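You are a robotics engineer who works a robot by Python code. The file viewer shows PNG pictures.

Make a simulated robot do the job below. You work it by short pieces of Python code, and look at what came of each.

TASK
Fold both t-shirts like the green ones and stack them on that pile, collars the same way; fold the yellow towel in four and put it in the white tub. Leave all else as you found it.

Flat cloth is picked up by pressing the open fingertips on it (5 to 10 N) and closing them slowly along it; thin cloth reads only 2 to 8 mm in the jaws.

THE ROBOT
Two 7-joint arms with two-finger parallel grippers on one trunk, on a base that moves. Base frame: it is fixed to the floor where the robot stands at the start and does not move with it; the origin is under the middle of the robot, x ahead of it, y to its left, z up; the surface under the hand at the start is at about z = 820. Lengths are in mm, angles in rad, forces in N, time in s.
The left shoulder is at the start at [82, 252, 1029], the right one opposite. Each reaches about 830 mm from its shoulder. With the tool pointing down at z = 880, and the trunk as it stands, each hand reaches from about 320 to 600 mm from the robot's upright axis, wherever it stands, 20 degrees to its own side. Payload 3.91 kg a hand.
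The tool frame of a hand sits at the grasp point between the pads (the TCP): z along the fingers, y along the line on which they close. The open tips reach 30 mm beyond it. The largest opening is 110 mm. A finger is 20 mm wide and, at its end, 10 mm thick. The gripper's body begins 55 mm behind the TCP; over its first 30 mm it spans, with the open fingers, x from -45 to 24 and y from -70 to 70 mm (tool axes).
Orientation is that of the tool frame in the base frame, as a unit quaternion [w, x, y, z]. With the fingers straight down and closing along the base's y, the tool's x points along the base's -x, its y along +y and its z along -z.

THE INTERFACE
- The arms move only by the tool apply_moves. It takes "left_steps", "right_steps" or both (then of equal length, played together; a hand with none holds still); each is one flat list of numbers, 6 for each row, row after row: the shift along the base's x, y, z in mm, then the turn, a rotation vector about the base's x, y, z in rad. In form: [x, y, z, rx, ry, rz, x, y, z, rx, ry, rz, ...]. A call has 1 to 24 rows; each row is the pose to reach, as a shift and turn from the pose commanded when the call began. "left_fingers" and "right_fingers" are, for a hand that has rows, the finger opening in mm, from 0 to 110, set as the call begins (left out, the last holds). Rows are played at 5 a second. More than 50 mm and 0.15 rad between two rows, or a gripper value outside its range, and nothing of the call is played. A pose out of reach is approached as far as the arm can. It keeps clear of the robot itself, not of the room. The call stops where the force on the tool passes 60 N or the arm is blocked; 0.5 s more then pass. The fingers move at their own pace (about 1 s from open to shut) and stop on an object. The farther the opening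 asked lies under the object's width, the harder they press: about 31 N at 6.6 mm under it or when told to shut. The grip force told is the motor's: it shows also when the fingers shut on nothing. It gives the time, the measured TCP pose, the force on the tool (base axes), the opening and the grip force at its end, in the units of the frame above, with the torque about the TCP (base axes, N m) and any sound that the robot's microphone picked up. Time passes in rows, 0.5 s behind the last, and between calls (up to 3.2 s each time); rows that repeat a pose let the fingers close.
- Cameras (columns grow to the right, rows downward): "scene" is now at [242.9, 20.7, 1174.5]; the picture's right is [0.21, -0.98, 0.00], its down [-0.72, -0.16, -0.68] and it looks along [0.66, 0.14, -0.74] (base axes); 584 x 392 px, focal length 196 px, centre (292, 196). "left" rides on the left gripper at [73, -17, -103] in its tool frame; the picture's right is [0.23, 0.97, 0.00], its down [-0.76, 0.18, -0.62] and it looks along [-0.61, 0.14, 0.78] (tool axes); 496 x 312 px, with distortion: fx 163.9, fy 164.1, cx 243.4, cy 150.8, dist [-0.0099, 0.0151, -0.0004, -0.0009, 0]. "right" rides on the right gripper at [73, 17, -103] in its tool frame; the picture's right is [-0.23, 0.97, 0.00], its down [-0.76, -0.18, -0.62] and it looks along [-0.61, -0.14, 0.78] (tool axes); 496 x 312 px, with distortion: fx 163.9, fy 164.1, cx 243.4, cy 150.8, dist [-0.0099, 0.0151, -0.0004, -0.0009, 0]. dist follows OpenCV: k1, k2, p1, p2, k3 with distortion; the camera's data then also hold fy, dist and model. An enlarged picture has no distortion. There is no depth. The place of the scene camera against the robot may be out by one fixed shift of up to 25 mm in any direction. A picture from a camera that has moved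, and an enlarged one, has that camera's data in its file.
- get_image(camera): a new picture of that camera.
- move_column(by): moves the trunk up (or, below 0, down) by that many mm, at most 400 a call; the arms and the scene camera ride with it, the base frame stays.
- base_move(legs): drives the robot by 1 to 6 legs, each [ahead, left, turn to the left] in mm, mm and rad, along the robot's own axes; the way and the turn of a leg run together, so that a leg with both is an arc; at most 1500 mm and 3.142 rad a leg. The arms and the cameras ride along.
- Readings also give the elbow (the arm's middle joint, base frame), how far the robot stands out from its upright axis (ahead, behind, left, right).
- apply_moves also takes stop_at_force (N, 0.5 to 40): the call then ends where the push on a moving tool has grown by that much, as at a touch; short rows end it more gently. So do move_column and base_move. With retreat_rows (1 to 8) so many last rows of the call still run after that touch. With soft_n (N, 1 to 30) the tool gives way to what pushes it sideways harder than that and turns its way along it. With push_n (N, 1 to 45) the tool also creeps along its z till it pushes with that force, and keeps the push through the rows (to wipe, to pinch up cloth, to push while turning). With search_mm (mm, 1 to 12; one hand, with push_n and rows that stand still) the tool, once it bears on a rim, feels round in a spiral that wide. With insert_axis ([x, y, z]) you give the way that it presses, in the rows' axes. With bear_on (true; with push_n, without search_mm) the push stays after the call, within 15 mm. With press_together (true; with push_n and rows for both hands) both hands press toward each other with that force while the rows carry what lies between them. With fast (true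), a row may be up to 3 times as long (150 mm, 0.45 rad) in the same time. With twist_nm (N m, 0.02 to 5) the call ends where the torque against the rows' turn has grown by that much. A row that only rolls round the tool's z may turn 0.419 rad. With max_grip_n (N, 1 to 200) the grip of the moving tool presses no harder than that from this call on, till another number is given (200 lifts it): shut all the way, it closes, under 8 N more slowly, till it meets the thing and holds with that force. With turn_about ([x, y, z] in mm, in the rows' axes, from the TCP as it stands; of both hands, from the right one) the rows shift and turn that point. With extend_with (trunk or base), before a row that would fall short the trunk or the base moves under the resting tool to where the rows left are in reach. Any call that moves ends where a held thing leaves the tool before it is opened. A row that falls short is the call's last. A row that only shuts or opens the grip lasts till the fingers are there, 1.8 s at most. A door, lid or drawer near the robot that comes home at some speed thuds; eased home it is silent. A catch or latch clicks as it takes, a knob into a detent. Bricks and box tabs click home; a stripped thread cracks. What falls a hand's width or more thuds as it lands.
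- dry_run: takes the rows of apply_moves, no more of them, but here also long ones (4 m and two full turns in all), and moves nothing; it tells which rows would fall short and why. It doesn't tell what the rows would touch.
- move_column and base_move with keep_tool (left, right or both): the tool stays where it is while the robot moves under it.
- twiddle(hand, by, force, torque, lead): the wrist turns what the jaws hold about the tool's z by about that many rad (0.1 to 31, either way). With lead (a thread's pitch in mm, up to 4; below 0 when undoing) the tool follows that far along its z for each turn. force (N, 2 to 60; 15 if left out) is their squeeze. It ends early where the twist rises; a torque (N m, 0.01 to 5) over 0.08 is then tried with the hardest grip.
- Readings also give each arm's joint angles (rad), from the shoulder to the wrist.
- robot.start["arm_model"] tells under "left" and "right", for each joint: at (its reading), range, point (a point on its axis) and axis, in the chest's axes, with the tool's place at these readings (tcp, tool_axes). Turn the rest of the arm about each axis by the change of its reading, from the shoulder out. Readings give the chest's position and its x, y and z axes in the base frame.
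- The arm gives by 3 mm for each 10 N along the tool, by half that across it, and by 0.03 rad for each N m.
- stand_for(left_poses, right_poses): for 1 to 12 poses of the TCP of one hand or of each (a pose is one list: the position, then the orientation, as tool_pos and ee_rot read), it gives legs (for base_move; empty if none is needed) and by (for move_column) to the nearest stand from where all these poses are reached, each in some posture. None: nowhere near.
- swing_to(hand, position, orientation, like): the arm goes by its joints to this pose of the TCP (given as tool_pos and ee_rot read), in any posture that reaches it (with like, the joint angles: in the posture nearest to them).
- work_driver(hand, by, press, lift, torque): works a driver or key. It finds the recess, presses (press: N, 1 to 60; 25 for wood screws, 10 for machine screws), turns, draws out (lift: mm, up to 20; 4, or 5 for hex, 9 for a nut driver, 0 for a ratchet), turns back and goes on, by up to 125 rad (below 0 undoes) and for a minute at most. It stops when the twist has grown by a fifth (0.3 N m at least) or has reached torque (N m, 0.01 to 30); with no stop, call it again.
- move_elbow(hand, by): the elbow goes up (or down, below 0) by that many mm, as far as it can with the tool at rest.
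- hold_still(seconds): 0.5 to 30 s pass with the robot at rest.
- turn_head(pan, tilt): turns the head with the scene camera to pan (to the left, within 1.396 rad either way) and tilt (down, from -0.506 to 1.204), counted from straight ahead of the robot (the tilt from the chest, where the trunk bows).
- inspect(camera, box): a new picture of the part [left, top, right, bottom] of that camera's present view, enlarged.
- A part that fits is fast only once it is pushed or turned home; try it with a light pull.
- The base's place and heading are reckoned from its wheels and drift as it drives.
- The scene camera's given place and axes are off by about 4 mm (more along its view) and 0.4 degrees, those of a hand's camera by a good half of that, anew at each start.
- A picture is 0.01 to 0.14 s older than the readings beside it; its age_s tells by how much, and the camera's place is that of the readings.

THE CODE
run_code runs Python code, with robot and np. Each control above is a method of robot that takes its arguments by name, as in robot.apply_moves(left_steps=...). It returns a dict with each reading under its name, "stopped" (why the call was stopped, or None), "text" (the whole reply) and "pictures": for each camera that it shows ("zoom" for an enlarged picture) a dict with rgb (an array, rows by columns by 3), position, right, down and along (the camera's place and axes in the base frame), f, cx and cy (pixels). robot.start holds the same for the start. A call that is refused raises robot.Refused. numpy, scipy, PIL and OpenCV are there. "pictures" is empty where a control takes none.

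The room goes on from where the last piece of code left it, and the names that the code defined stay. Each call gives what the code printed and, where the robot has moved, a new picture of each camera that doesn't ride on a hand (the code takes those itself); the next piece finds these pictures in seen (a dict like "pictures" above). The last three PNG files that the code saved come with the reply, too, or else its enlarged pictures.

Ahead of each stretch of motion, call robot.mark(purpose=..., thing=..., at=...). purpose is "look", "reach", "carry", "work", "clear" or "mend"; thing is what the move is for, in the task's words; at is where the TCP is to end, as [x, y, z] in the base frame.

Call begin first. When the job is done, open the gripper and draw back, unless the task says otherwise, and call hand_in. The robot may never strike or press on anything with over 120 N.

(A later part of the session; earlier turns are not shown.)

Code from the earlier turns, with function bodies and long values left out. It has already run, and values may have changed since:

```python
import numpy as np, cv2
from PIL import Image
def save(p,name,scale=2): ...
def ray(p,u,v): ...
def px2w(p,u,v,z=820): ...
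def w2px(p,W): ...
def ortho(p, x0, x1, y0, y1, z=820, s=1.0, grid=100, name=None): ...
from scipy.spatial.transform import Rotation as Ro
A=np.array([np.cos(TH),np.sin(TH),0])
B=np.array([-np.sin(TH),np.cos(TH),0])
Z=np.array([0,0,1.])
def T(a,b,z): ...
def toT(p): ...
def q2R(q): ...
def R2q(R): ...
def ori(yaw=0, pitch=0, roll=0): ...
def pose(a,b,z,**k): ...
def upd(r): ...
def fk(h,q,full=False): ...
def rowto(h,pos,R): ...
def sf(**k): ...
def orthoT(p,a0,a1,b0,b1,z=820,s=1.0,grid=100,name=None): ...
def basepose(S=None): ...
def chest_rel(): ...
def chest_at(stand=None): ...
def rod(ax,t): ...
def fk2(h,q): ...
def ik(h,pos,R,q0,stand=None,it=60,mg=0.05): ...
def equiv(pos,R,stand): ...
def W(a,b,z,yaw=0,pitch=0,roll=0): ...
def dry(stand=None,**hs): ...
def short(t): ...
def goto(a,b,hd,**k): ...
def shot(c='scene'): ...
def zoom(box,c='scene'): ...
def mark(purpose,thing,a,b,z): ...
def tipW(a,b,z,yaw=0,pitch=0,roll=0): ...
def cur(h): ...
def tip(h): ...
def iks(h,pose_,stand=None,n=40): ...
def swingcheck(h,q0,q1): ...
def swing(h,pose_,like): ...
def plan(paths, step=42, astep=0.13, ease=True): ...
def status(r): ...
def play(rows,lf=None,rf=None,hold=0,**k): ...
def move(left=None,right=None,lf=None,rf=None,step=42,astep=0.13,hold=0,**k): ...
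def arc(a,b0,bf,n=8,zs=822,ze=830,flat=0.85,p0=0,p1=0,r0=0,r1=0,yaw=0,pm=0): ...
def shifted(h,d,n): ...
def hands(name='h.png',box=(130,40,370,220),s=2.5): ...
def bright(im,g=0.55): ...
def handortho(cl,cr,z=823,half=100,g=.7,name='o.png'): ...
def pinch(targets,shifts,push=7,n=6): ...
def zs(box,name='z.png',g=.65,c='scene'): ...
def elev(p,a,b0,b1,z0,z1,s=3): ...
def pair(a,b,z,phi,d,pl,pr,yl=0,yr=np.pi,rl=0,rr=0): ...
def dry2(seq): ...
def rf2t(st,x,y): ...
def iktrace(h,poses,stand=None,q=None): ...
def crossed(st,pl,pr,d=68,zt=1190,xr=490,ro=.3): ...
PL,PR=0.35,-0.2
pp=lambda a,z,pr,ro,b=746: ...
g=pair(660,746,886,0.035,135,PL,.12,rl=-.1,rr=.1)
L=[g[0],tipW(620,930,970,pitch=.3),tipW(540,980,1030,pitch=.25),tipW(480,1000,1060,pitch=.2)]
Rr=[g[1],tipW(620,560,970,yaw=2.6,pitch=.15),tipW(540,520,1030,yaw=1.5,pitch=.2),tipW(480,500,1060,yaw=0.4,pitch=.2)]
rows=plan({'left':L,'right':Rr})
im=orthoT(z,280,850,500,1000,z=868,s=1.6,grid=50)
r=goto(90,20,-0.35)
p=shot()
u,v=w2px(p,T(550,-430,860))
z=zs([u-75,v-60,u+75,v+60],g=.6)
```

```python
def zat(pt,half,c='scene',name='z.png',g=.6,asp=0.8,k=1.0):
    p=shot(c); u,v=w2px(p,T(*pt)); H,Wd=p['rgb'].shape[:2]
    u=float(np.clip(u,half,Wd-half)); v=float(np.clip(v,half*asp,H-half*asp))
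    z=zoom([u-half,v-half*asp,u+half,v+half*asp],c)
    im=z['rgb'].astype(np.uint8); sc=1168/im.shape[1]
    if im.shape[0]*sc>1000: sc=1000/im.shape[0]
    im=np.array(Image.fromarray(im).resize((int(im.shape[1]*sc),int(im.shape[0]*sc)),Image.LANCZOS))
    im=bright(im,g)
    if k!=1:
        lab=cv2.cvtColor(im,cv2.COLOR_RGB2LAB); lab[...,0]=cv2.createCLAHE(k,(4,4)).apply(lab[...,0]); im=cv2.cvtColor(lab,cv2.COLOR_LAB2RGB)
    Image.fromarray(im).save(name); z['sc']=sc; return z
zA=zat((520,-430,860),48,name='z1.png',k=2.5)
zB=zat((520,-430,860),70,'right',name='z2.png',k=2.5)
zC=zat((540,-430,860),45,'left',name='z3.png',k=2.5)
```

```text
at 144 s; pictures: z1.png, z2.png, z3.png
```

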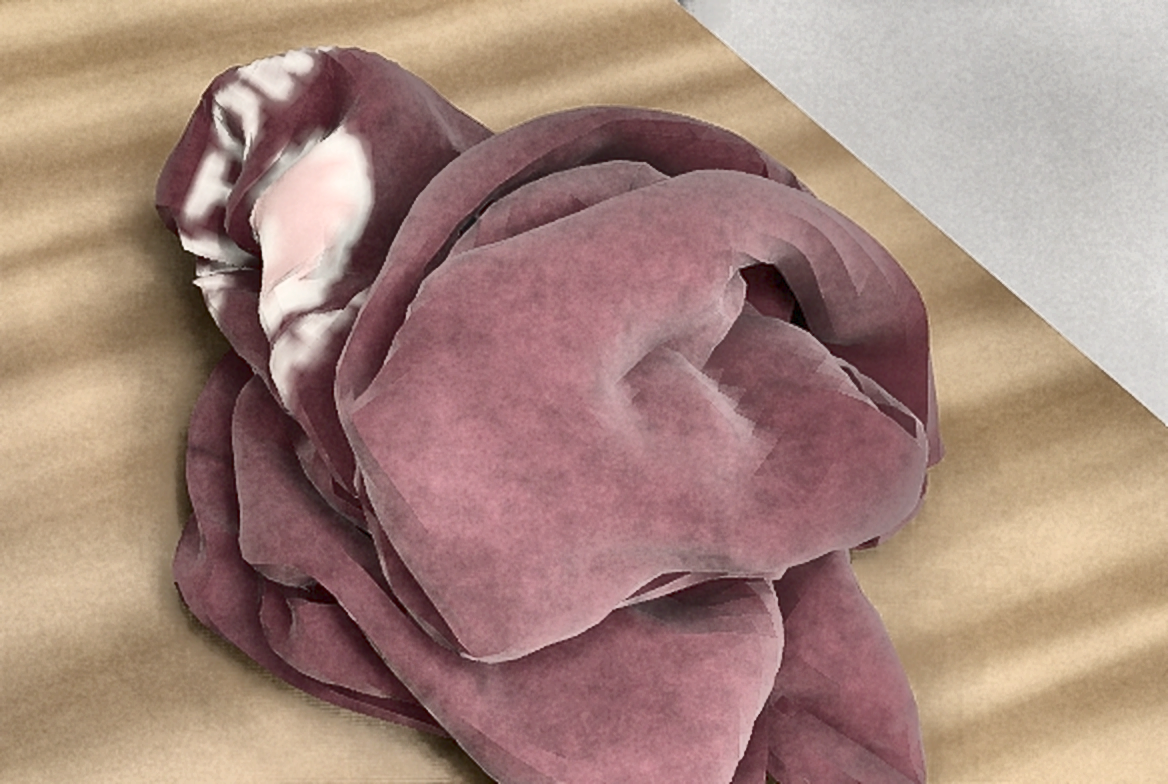

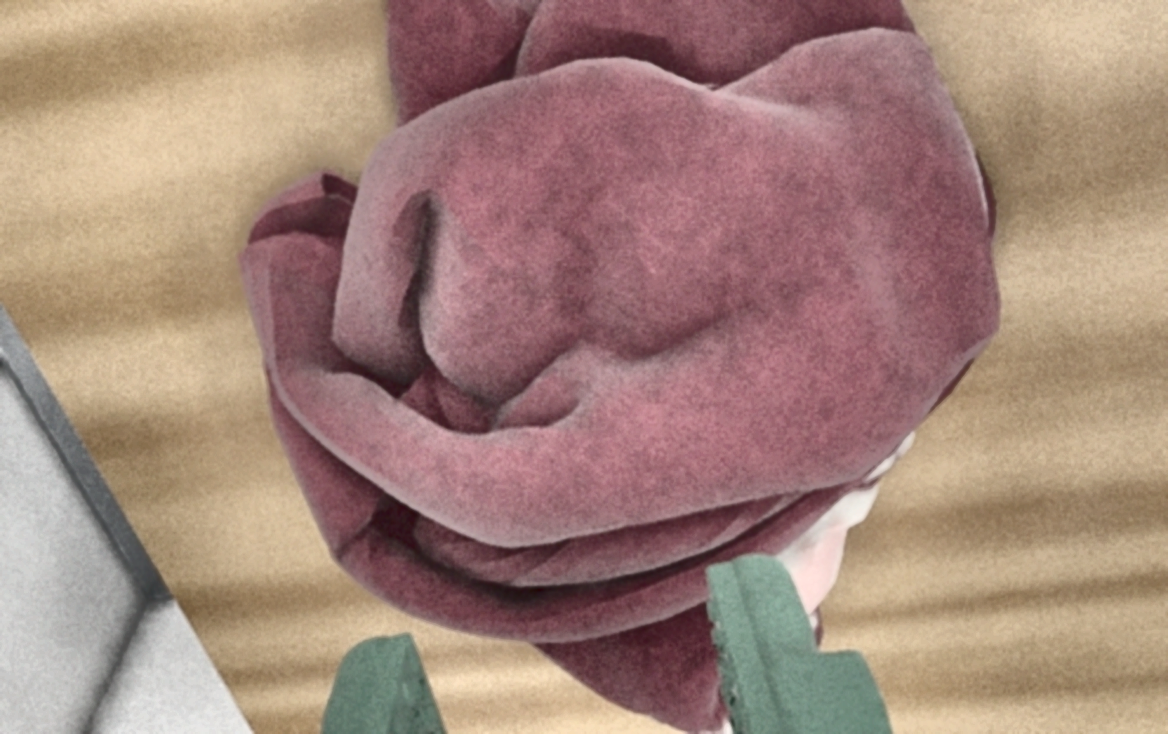

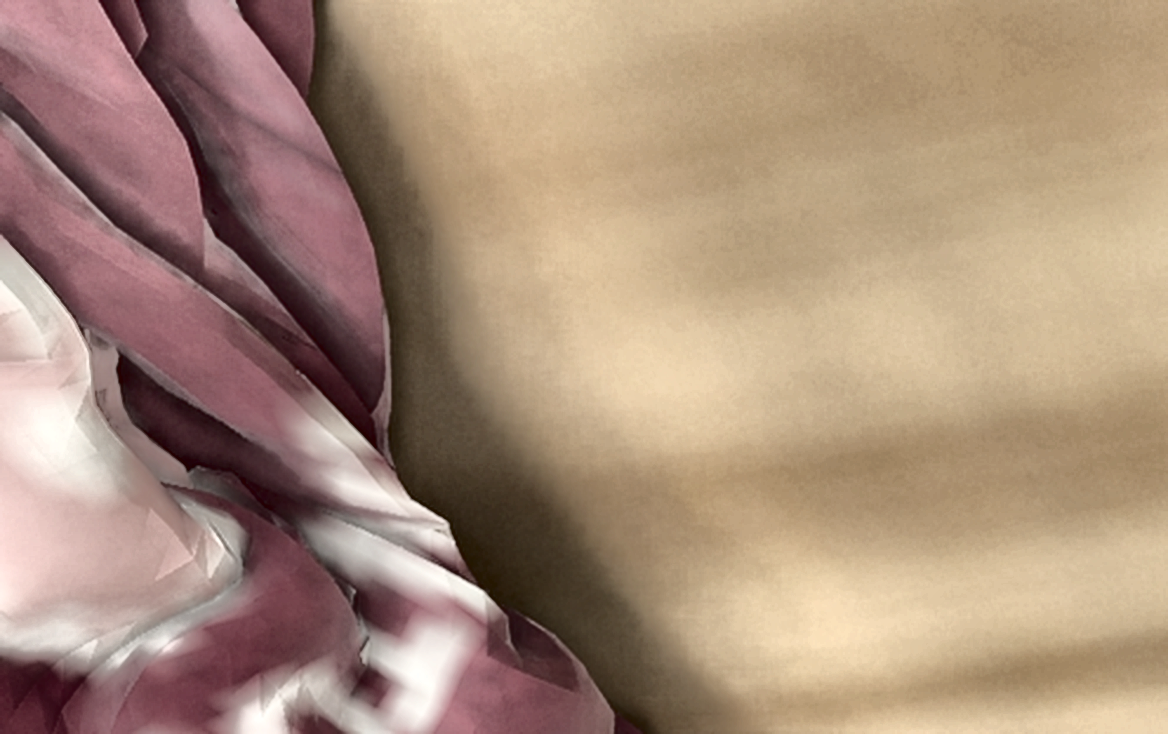

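```python
zA=zat((425,-420,830),30,name='z1.png',k=3,asp=.67)
zB=zat((425,-420,830),50,'right',name='z2.png',k=3,asp=.63)
zC=zat((540,-330,840),40,name='z3.png',k=3,asp=.67)
```

```text
at 144 s; pictures: z1.png, z2.png, z3.png
```

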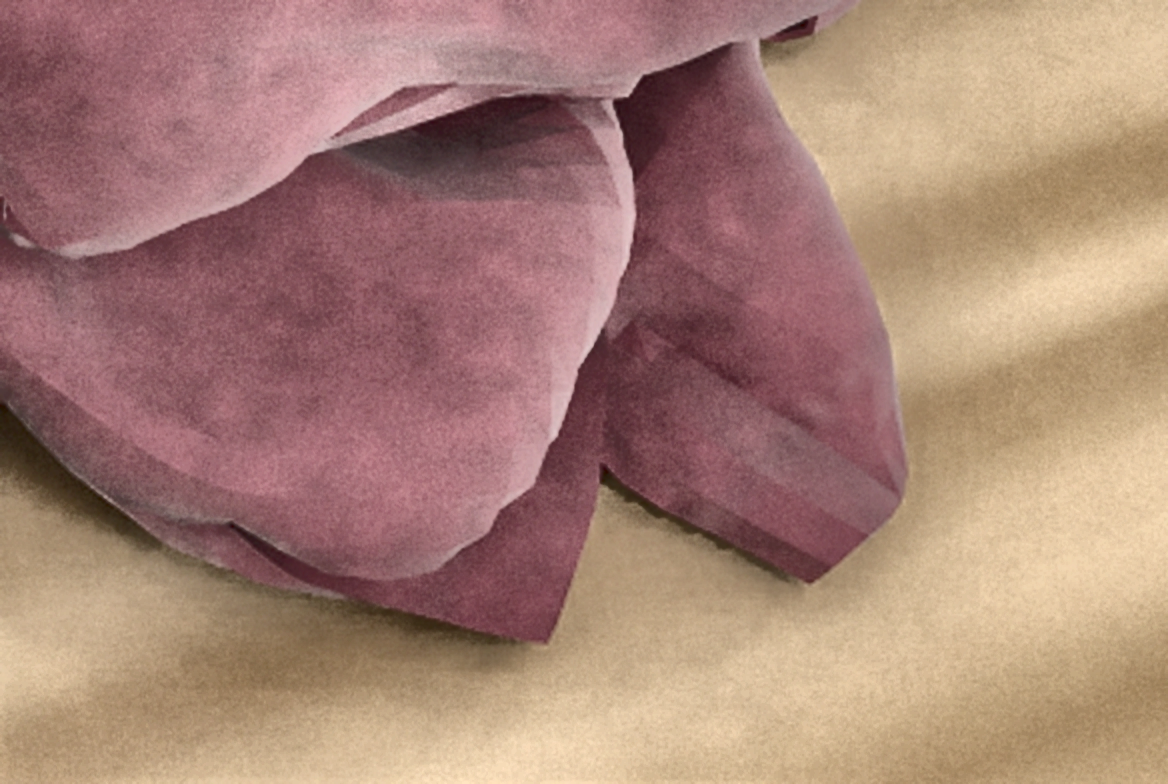

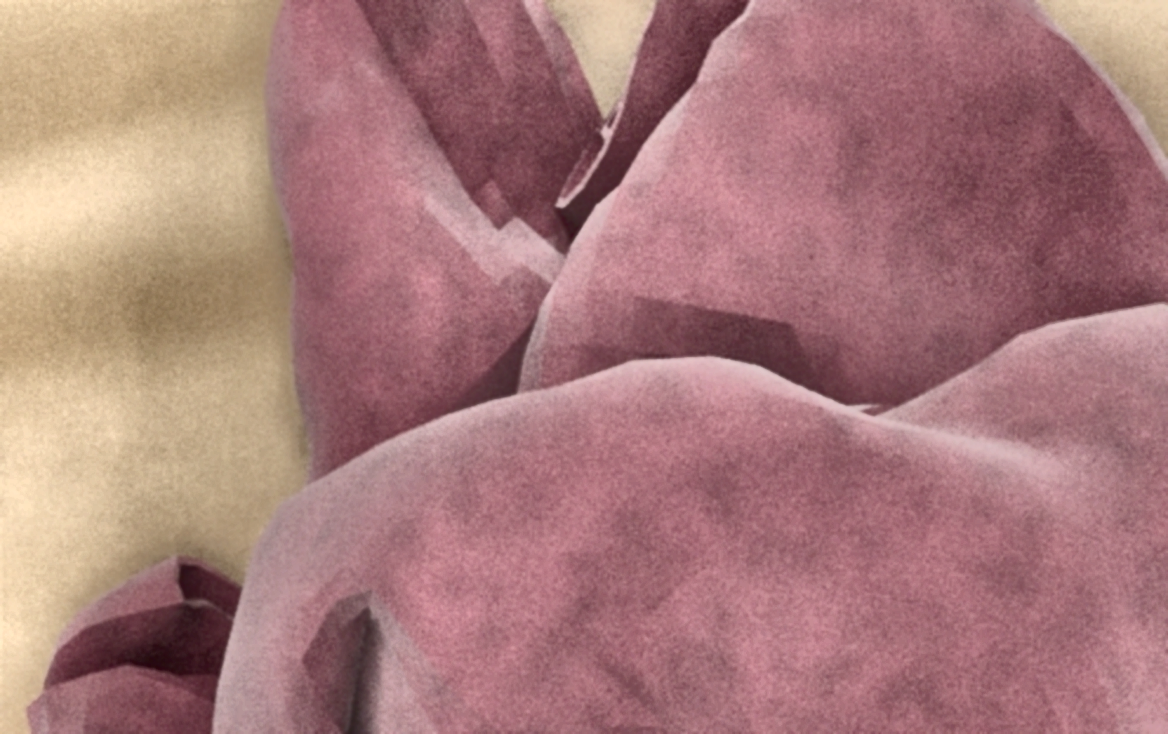

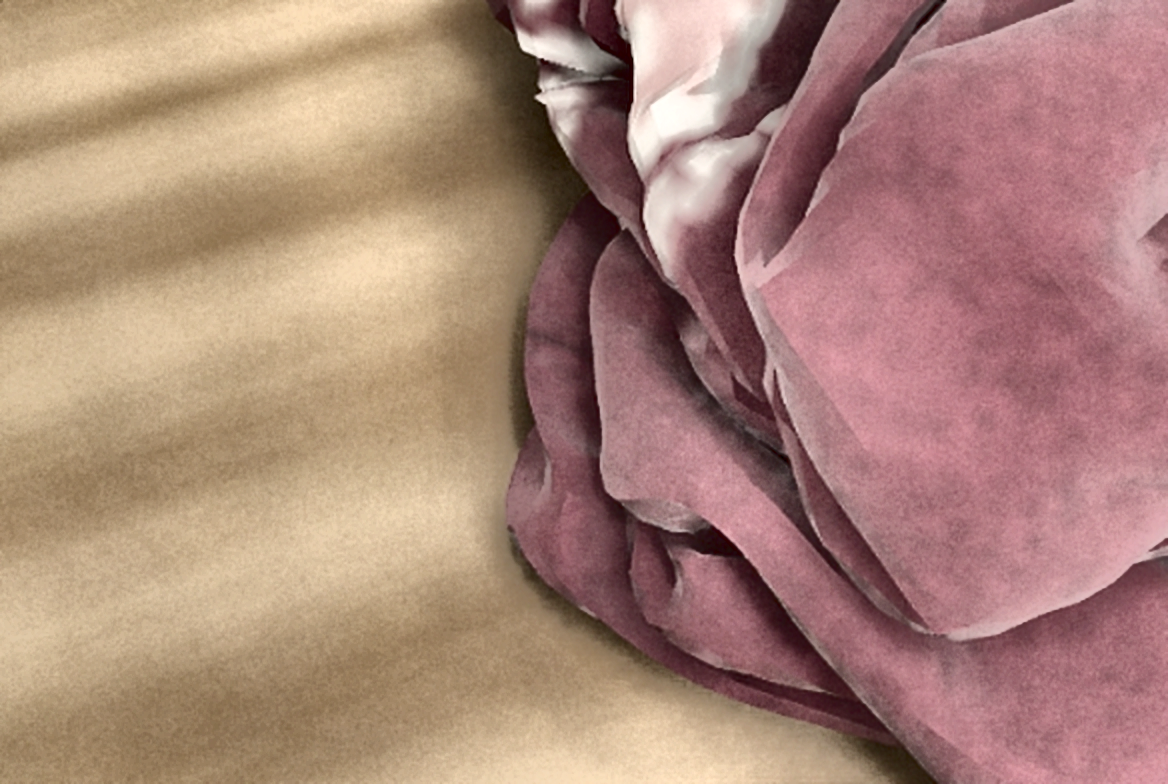

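```python
def tri(obs):
    M=np.zeros((3,3)); v=np.zeros(3); ds=[]
    for p,u_,v_ in obs:
        sc=p.get('sc',1); d=ray(p,u_/sc,v_/sc); d/=np.linalg.norm(d); Pm=np.eye(3)-np.outer(d,d); M+=Pm; v+=Pm@np.array(p['position']); ds.append((Pm,np.array(p['position'])))
    x=np.linalg.solve(M,v); return toT(x).round(1),[round(float(np.linalg.norm(Pm@(x-o))),1) for Pm,o in ds]
zA=zat((630,-410,870),32,name='z1.png',asp=.67)
pl=shot('left'); u,v=w2px(pl,T(630,-410,870)); print(u,v,toT(pl['position']))
zC=zat((630,-410,870),60,'left',name='z3.png',asp=.63)
```

```text
6.044147095143586 69.16398300301012 [ 558.67735235   64.32811184 1175.5       ]
at 144 s; pictures: z1.png, z3.png
```

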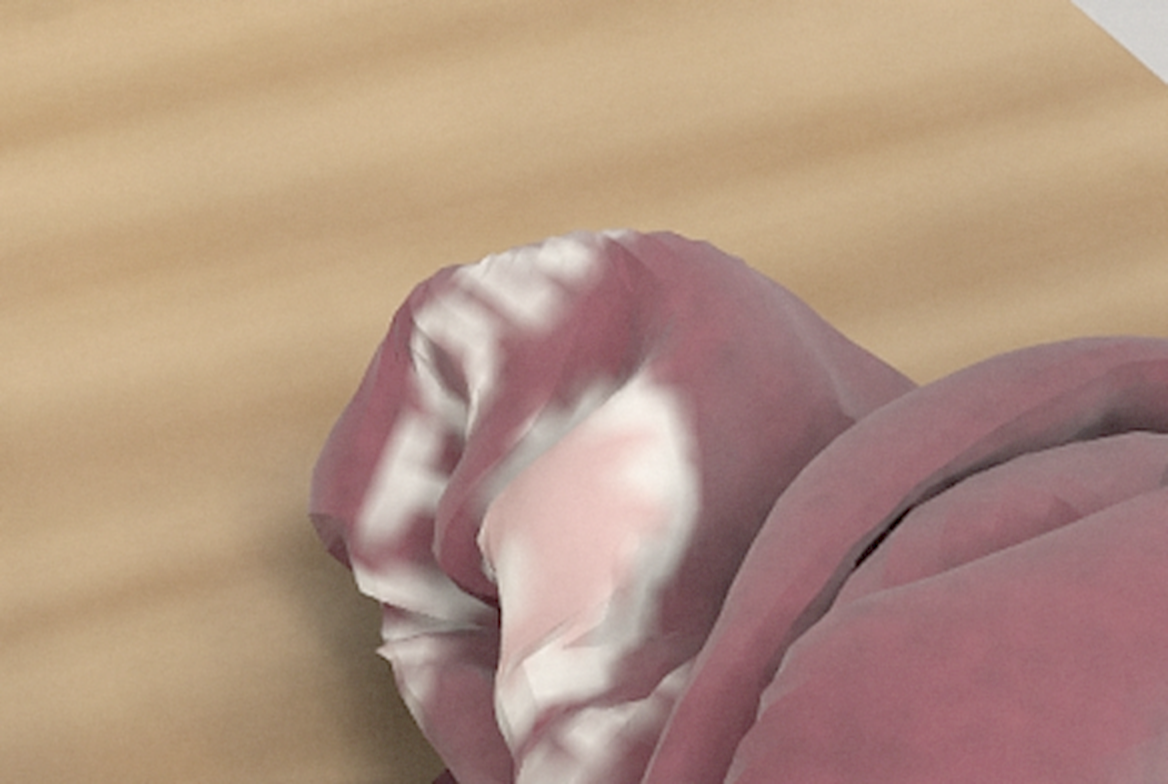

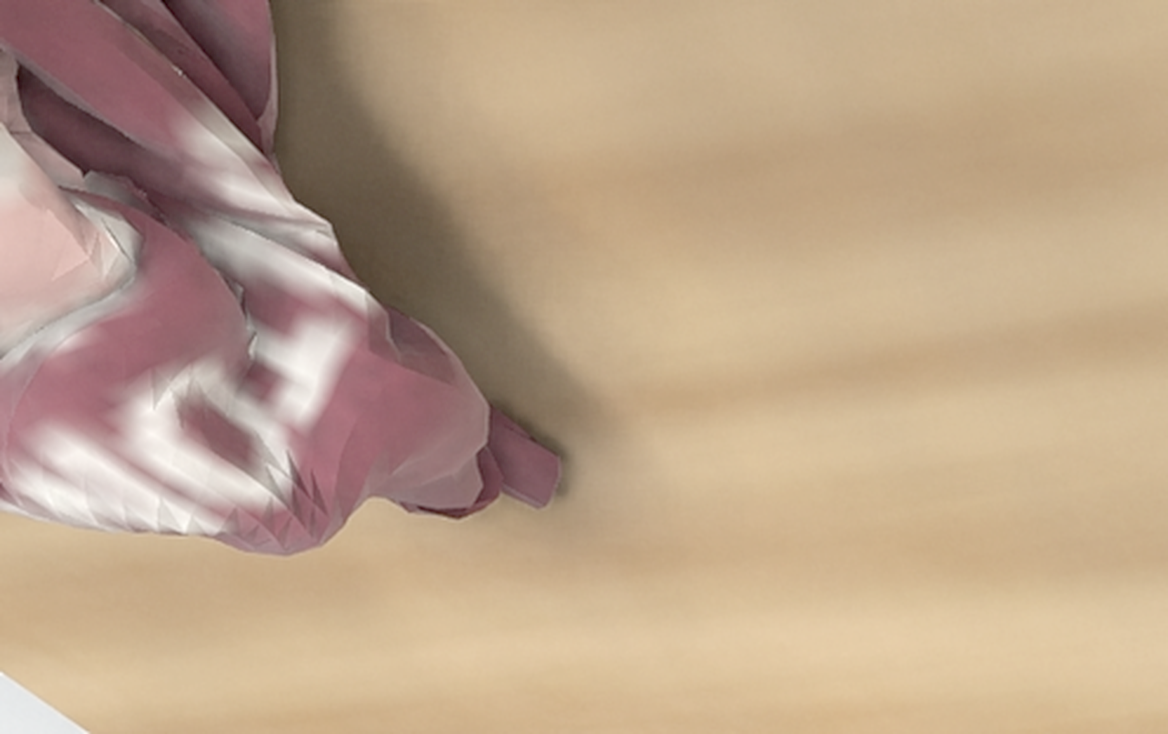

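```python
print('O',tri([(zA,445,365),(zC,220,430)]))
print('pink tip',tri([(zA,485,530),(zC,135,250)]))
print('T',tri([(zA,410,460),(zC,320,370)]))
print('nose',tri([(zA,315,500),(zC,485,410)]))
print('tab',toT(px2w(zC,545/zC['sc'],480/zC['sc'],825)).round())
```

```text
O (array([ 637.1, -381.7,  880.5]), [1.0, 1.0])
pink tip (array([ 608.9, -374.2,  869.4]), [1.4, 1.4])
T (array([ 636. , -378.5,  859.4]), [2.2, 2.2])
nose (array([ 652.3, -373.9,  840.3]), [0.3, 0.3])
tab [ 673. -396.  825.]
at 144 s; pictures: none, as the robot has not moved
```

```python
mark('reach','red t-shirt',630,-400,888)
Rr=[tipW(600,-405,975,yaw=-.1,pitch=.15),tipW(634,-402,905,yaw=-.1,pitch=.12),tipW(638,-402,856,yaw=-.1,pitch=.12)]
L=[tipW(590,170,1050,yaw=-.5,pitch=.2),tipW(560,230,1040,yaw=-.6,pitch=.2),tipW(550,250,1040,yaw=-.6,pitch=.2)]
up=[tipW(620,-360,1050,yaw=-.1,pitch=.4),tipW(610,-250,1300,yaw=-.1,pitch=.9),tipW(630,-150,1490,yaw=-.1,pitch=1.3)]
print(short(dry(left=L+L[-1:]*3,right=Rr+up)))
r=move(left=L,right=Rr,rf=84)
zs([60,0,430,230],c='right')
```

```text
right hand row 6 row 6: the arm would meet the robot's body; short by 62.0 mm and 0.122 rad
t=146.1  l: tip [ 550.2  249.9 1040.5] F [0.  0.2 0.3] gap 39.8 | r: tip [ 638.  -401.3  856.2] F [ 0.2 -0.1  1.1] gap 84.0 |  left joints allow a turn about the tool's z of: [3.491, -2.269] right joints allow a turn about the tool's z of: [2.618, -3.316]
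at 146 s; pictures: scene, z.png
```

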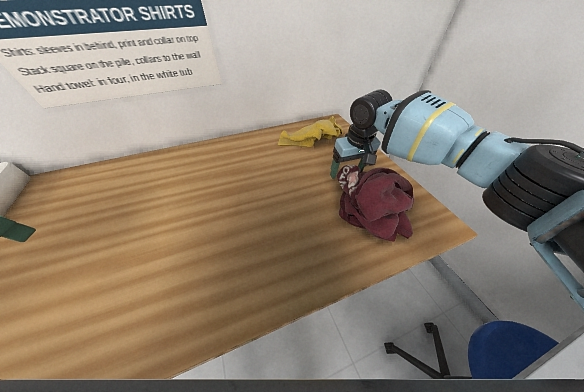

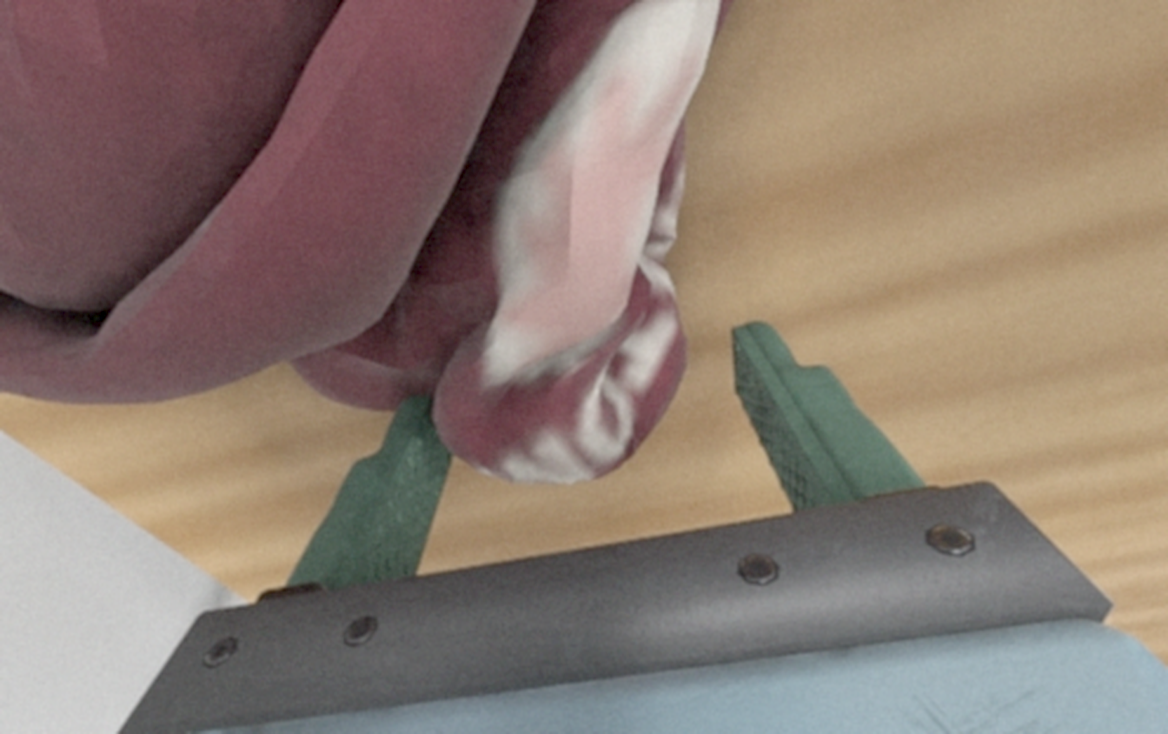

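```python
r=play({'right':[cur('right')]},hold=5,rf=0)
def aim(a,b,z,az,pitch,spin=0):
    # fingers lean by pitch toward azimuth az (table frame); spin about the tool axis
    R=Ro.from_rotvec(Z*az)*ori(spin,pitch,0); return (T(a,b,z)-R.apply([0,0,30]),R)
for az in [0,0.3,0.6]:
  for pit in [1.3,1.6]:
    up=[aim(620,-360,1050,az*.3,.4),aim(610,-270,1300,az*.7,.95),aim(620,-170,1490,az,pit)]
    print(az,pit,short(dry(right=up)))
```

```text
t=149.0  l: tip [ 549.8  249.8 1040. ] F [0.  0.1 0.4] gap 39.8 | r: tip [ 637.4 -401.9  856.2] F [ 0.1 -0.3  0.6] gap 7.8 |  right joints allow a turn about the tool's z of: [2.618, -3.316]
0 1.3 right hand row 3 row 3: the arm would meet the robot's body; short by 30.0 mm and 0.052 rad
0 1.6 right hand row 3 row 3: the arm would meet the robot's body; short by 40.0 mm and 0.122 rad
0.3 1.3 ok
0.3 1.6 ok
0.6 1.3 ok
0.6 1.6 ok
at 150 s; pictures: scene
```

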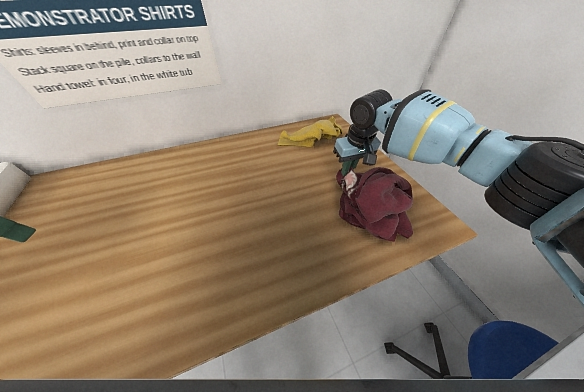

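```python
mark('work','red t-shirt',590,-190,1495)
az=0.5
r=move(right=[aim(630,-375,1000,az*.2,.35),aim(615,-290,1270,az*.7,.95),aim(620,-170,1500,az,1.4)],step=44)
upd(robot.turn_head(pan=0.0,tilt=0.35))
p=shot(); save(p,'s.png'); z=zs([170,20,420,392],g=.6)
```

```text
t=153.4  l: tip [ 549.7  249.9 1039.8] F [0.  0.2 0.3] gap 39.8 | r: tip [ 620.3 -169.4 1500. ] F [ 0.3  0.3 -1.1] gap 7.6 |  right joints allow a turn about the tool's z of: [2.793, -3.142]
at 156 s; pictures: scene, s.png, z.png
```

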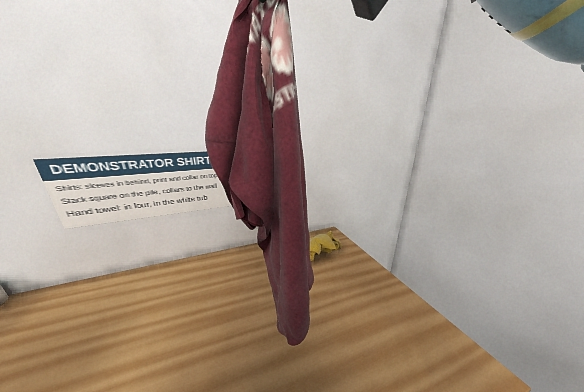

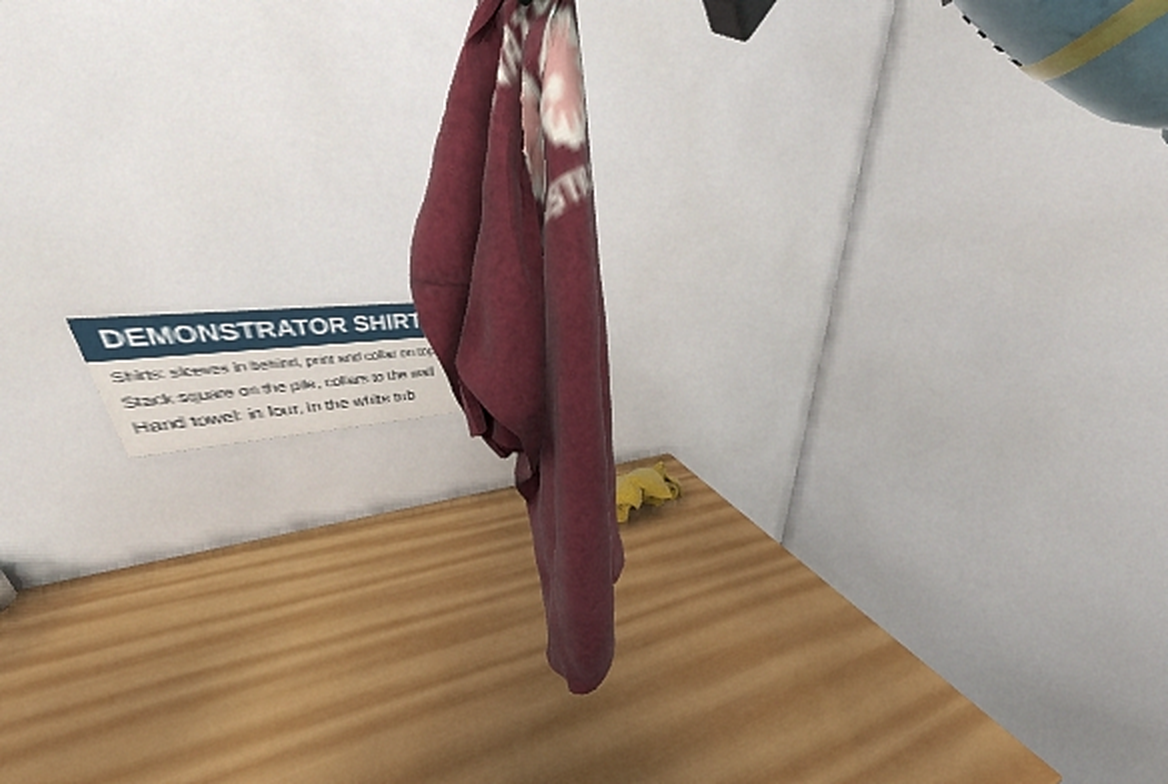

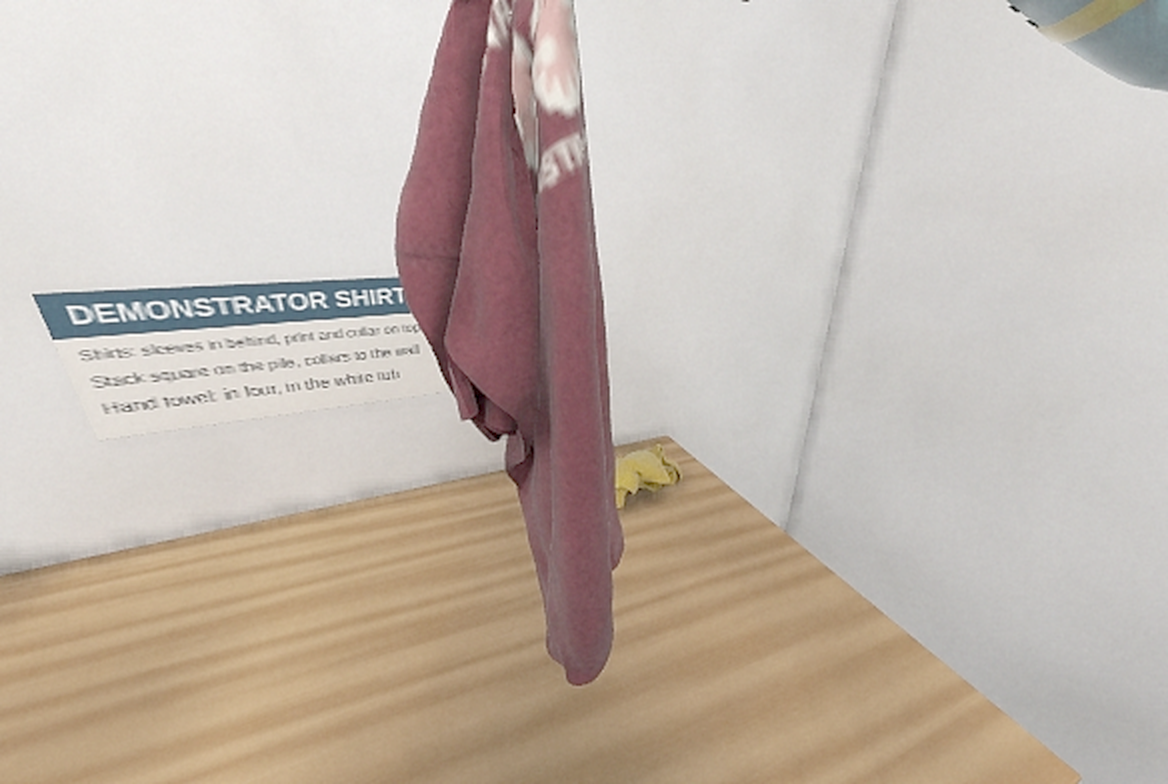

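```python
pl=shot('left'); pr=shot('right')
Image.fromarray(np.vstack([bright(cv2.resize(pl['rgb'],None,fx=1.6,fy=1.6,interpolation=cv2.INTER_CUBIC),.6),bright(cv2.resize(pr['rgb'],None,fx=1.6,fy=1.6,interpolation=cv2.INTER_CUBIC),.6)])).save('h.png')
zA=zs([215,190,355,360],name='z1.png',g=.55)
p=shot()
def onplane(p,u,v,a):
    d=toT(ray(p,u,v)); o=toT(p['position']); return (o+d*(a-o[0])/d[0]).round()
print(onplane(p,292,346,600),onplane(p,310,288,640),onplane(p,262,248,620),onplane(p,238,218,620))
```

```text
[ 600. -195.  810.] [ 640. -261.  934.] [ 620. -139. 1100.] [ 620.  -99. 1173.]
at 157 s; pictures: h.png, z1.png
```

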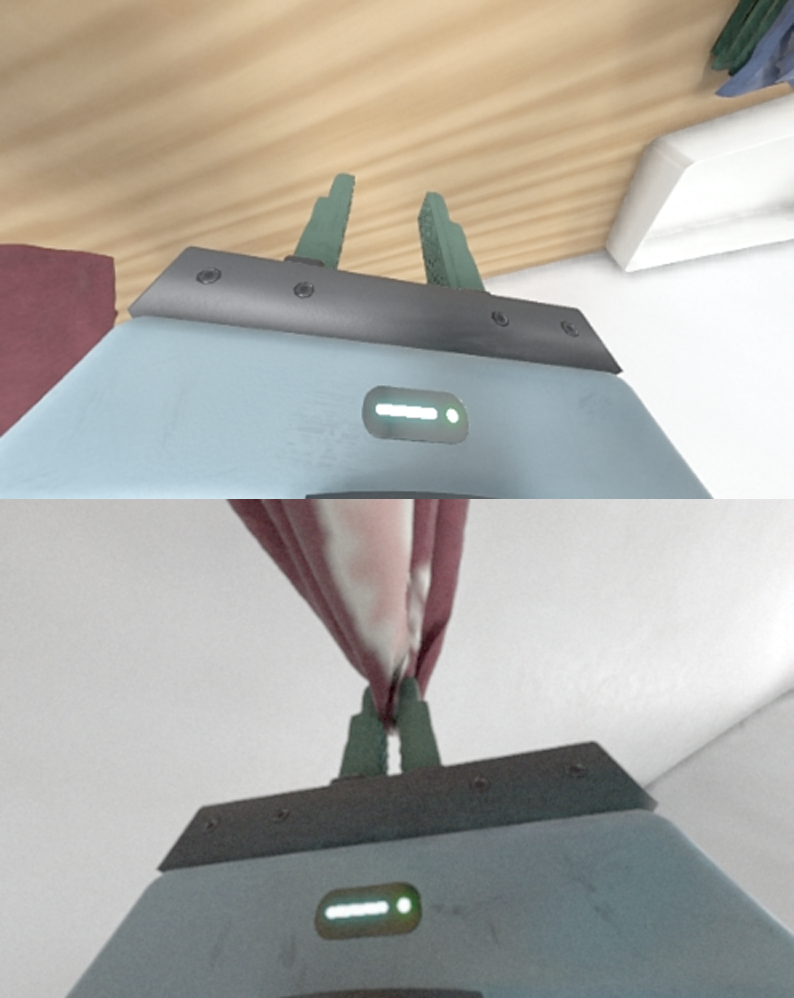

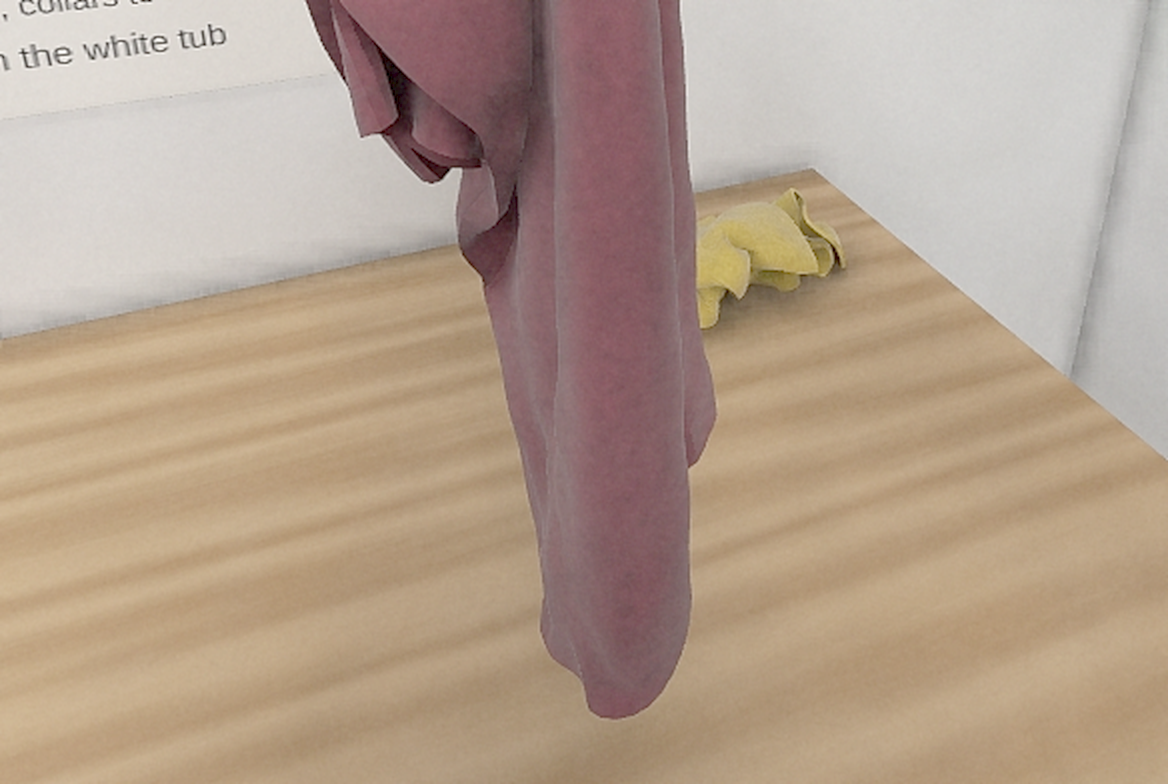

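```python
print(tri([(p,292,346),(pl,72,161)]),tri([(p,310,288),(pl,76,203)]))
mark('reach','red t-shirt',560,130,1010)
L=[aim(545,190,1010,-1.0,0.7),aim(560,110,985,-1.35,1.3)]
print(short(dry(left=L)))
if short(dry(left=L))=='ok':
    r=move(left=L,lf=70)
    pl=shot('left'); Image.fromarray(bright(cv2.resize(pl['rgb'][::-1,::-1],None,fx=2.3,fy=2.3,interpolation=cv2.INTER_CUBIC),.6)).save('h.png')
```

```text
(array([ 581. , -178.8,  889.8]), [24.3, 24.3]) (array([ 671.6, -265.3,  934.5]), [24.3, 24.3])
ok
t=159.4  l: tip [560.9 110.  985.1] F [-1.1  0.3 -0.3] gap 69.8 | r: tip [ 620.3 -169.9 1499.8] F [ 0.2  0.3 -0.9] gap 7.6 |  left joints allow a turn about the tool's z of: [2.094, -4.538]
at 159 s; pictures: scene, h.png
```

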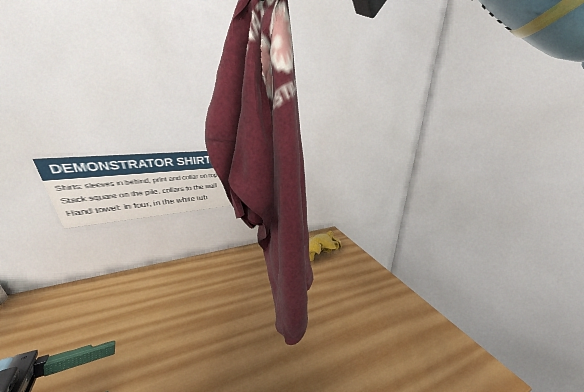

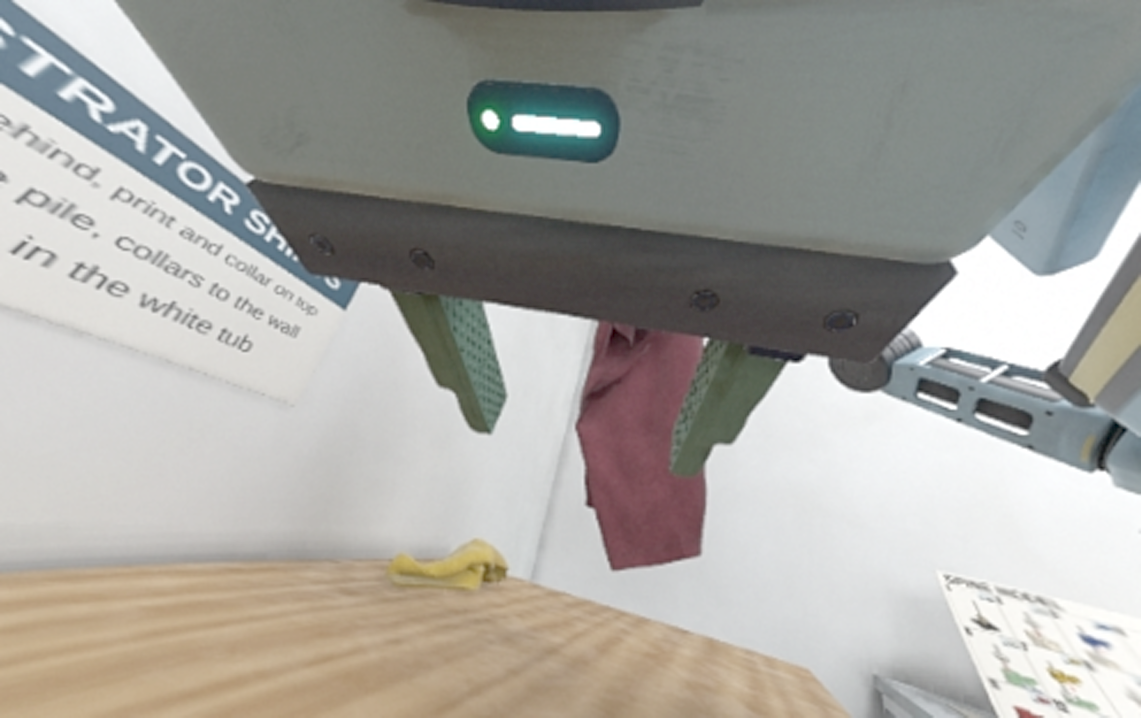

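```python
zC=zoom([165,45,270,175],'left'); im=bright(zC['rgb'][::-1,::-1],.55); print(im.shape)
lab=cv2.cvtColor(np.ascontiguousarray(im),cv2.COLOR_RGB2LAB); lab[...,0]=cv2.createCLAHE(2.5,(4,4)).apply(lab[...,0]); im=cv2.cvtColor(lab,cv2.COLOR_LAB2RGB)
Image.fromarray(im).resize((im.shape[1]*3,im.shape[0]*3),Image.LANCZOS).save('z2.png')
Image.fromarray(np.hstack([elev(dict(pl,position=np.array(pl['position'])),600,-300,0,850,1250,s=2)])).save('tmp.png') if False else None
def side(p,b,a0,a1,z0,z1,s=2):
    as_=np.arange(a1,a0,-1/s); zs_=np.arange(z1,z0,-1/s); Zz,Aa=np.meshgrid(zs_,as_,indexing='ij')
    u,v=w2px(p,b*B+Aa[...,None]*A+Zz[...,None]*Z)
    im=np.ascontiguousarray(bright(cv2.remap(p['rgb'].astype(np.uint8),u.astype(np.float32),v.astype(np.float32),cv2.INTER_CUBIC),.55))
    for z in range(int(np.ceil(z0/50))*50,z1,50): cv2.line(im,(0,int((z1-z)*s)),(30,int((z1-z)*s)),(0,0,255),1); cv2.putText(im,str(z),(2,int((z1-z)*s)-2),0,.4,(0,0,255),1)
    for a in range(int(np.ceil(a0/50))*50,a1,50): cv2.putText(im,str(a),(int((a1-a)*s)+2,12),0,.4,(0,0,255),1); cv2.line(im,(int((a1-a)*s),0),(int((a1-a)*s),20),(0,0,255),1)
    return im
Image.fromarray(side(zC,-175,450,780,840,1220,s=2.4)).save('e.png')
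```

```text
(312, 496, 3)
at 159 s; pictures: z2.png, e.png
```

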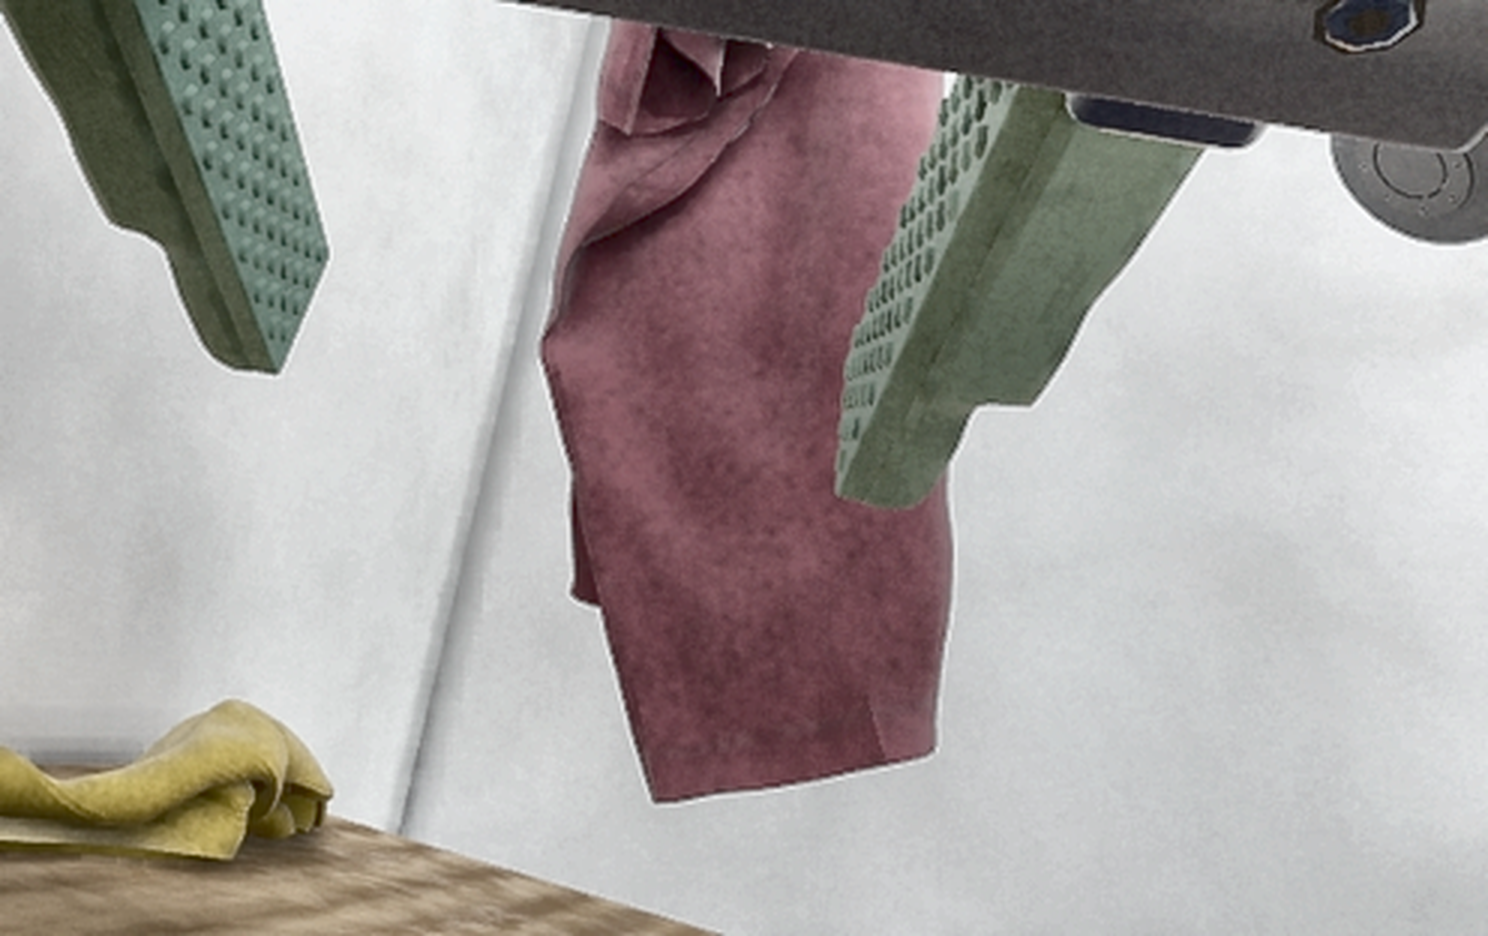

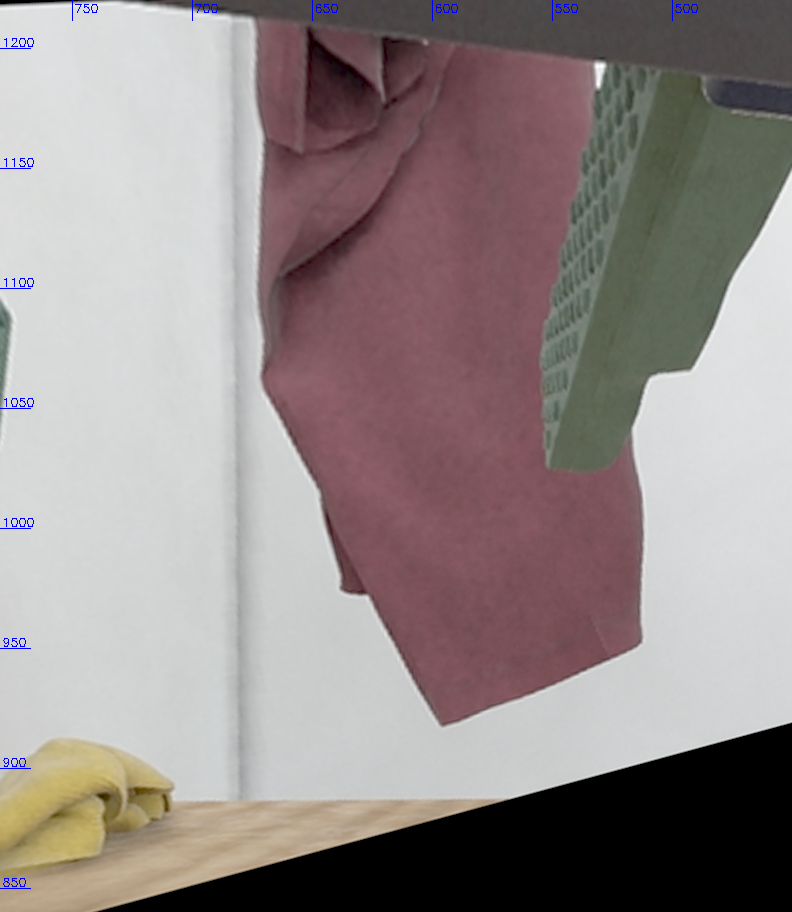

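```python
cu,cv=496-1-655/3,312-1-800/3
zA=zs([240,240,340,355],name='z1.png',g=.55); sc=1168/zA['rgb'].shape[1]
im=np.array(Image.open('z1.png'))
for (u_,v_),col in [((cu,cv),(255,255,0)),((495-575/3,311-598/3),(0,255,0)),((495-935/3,311-750/3),(0,255,255))]:
    d=toT(ray(zC,u_,v_)); o=toT(zC['position'])
    for b in range(-260,-119,20):
        x=o+d*(b-o[1])/d[1]; u,v=w2px(zA,T(*x)); cv2.circle(im,(int(u*sc),int(v*sc)),4,col,-1); cv2.putText(im,str(b),(int(u*sc)+5,int(v*sc)),0,.4,col,1)
    print([ (o+d*(b-o[1])/d[1]).round() for b in (-160,-200,-240)])
Image.fromarray(im).save('z1.png')
```

```text
[array([ 593., -160.,  919.]), array([ 600., -200.,  916.]), array([ 608., -240.,  913.])]
[array([ 631., -160.,  972.]), array([ 643., -200.,  974.]), array([ 655., -240.,  976.])]
[array([ 512., -160.,  952.]), array([ 512., -200.,  953.]), array([ 512., -240.,  953.])]
at 159 s; pictures: z1.png
```

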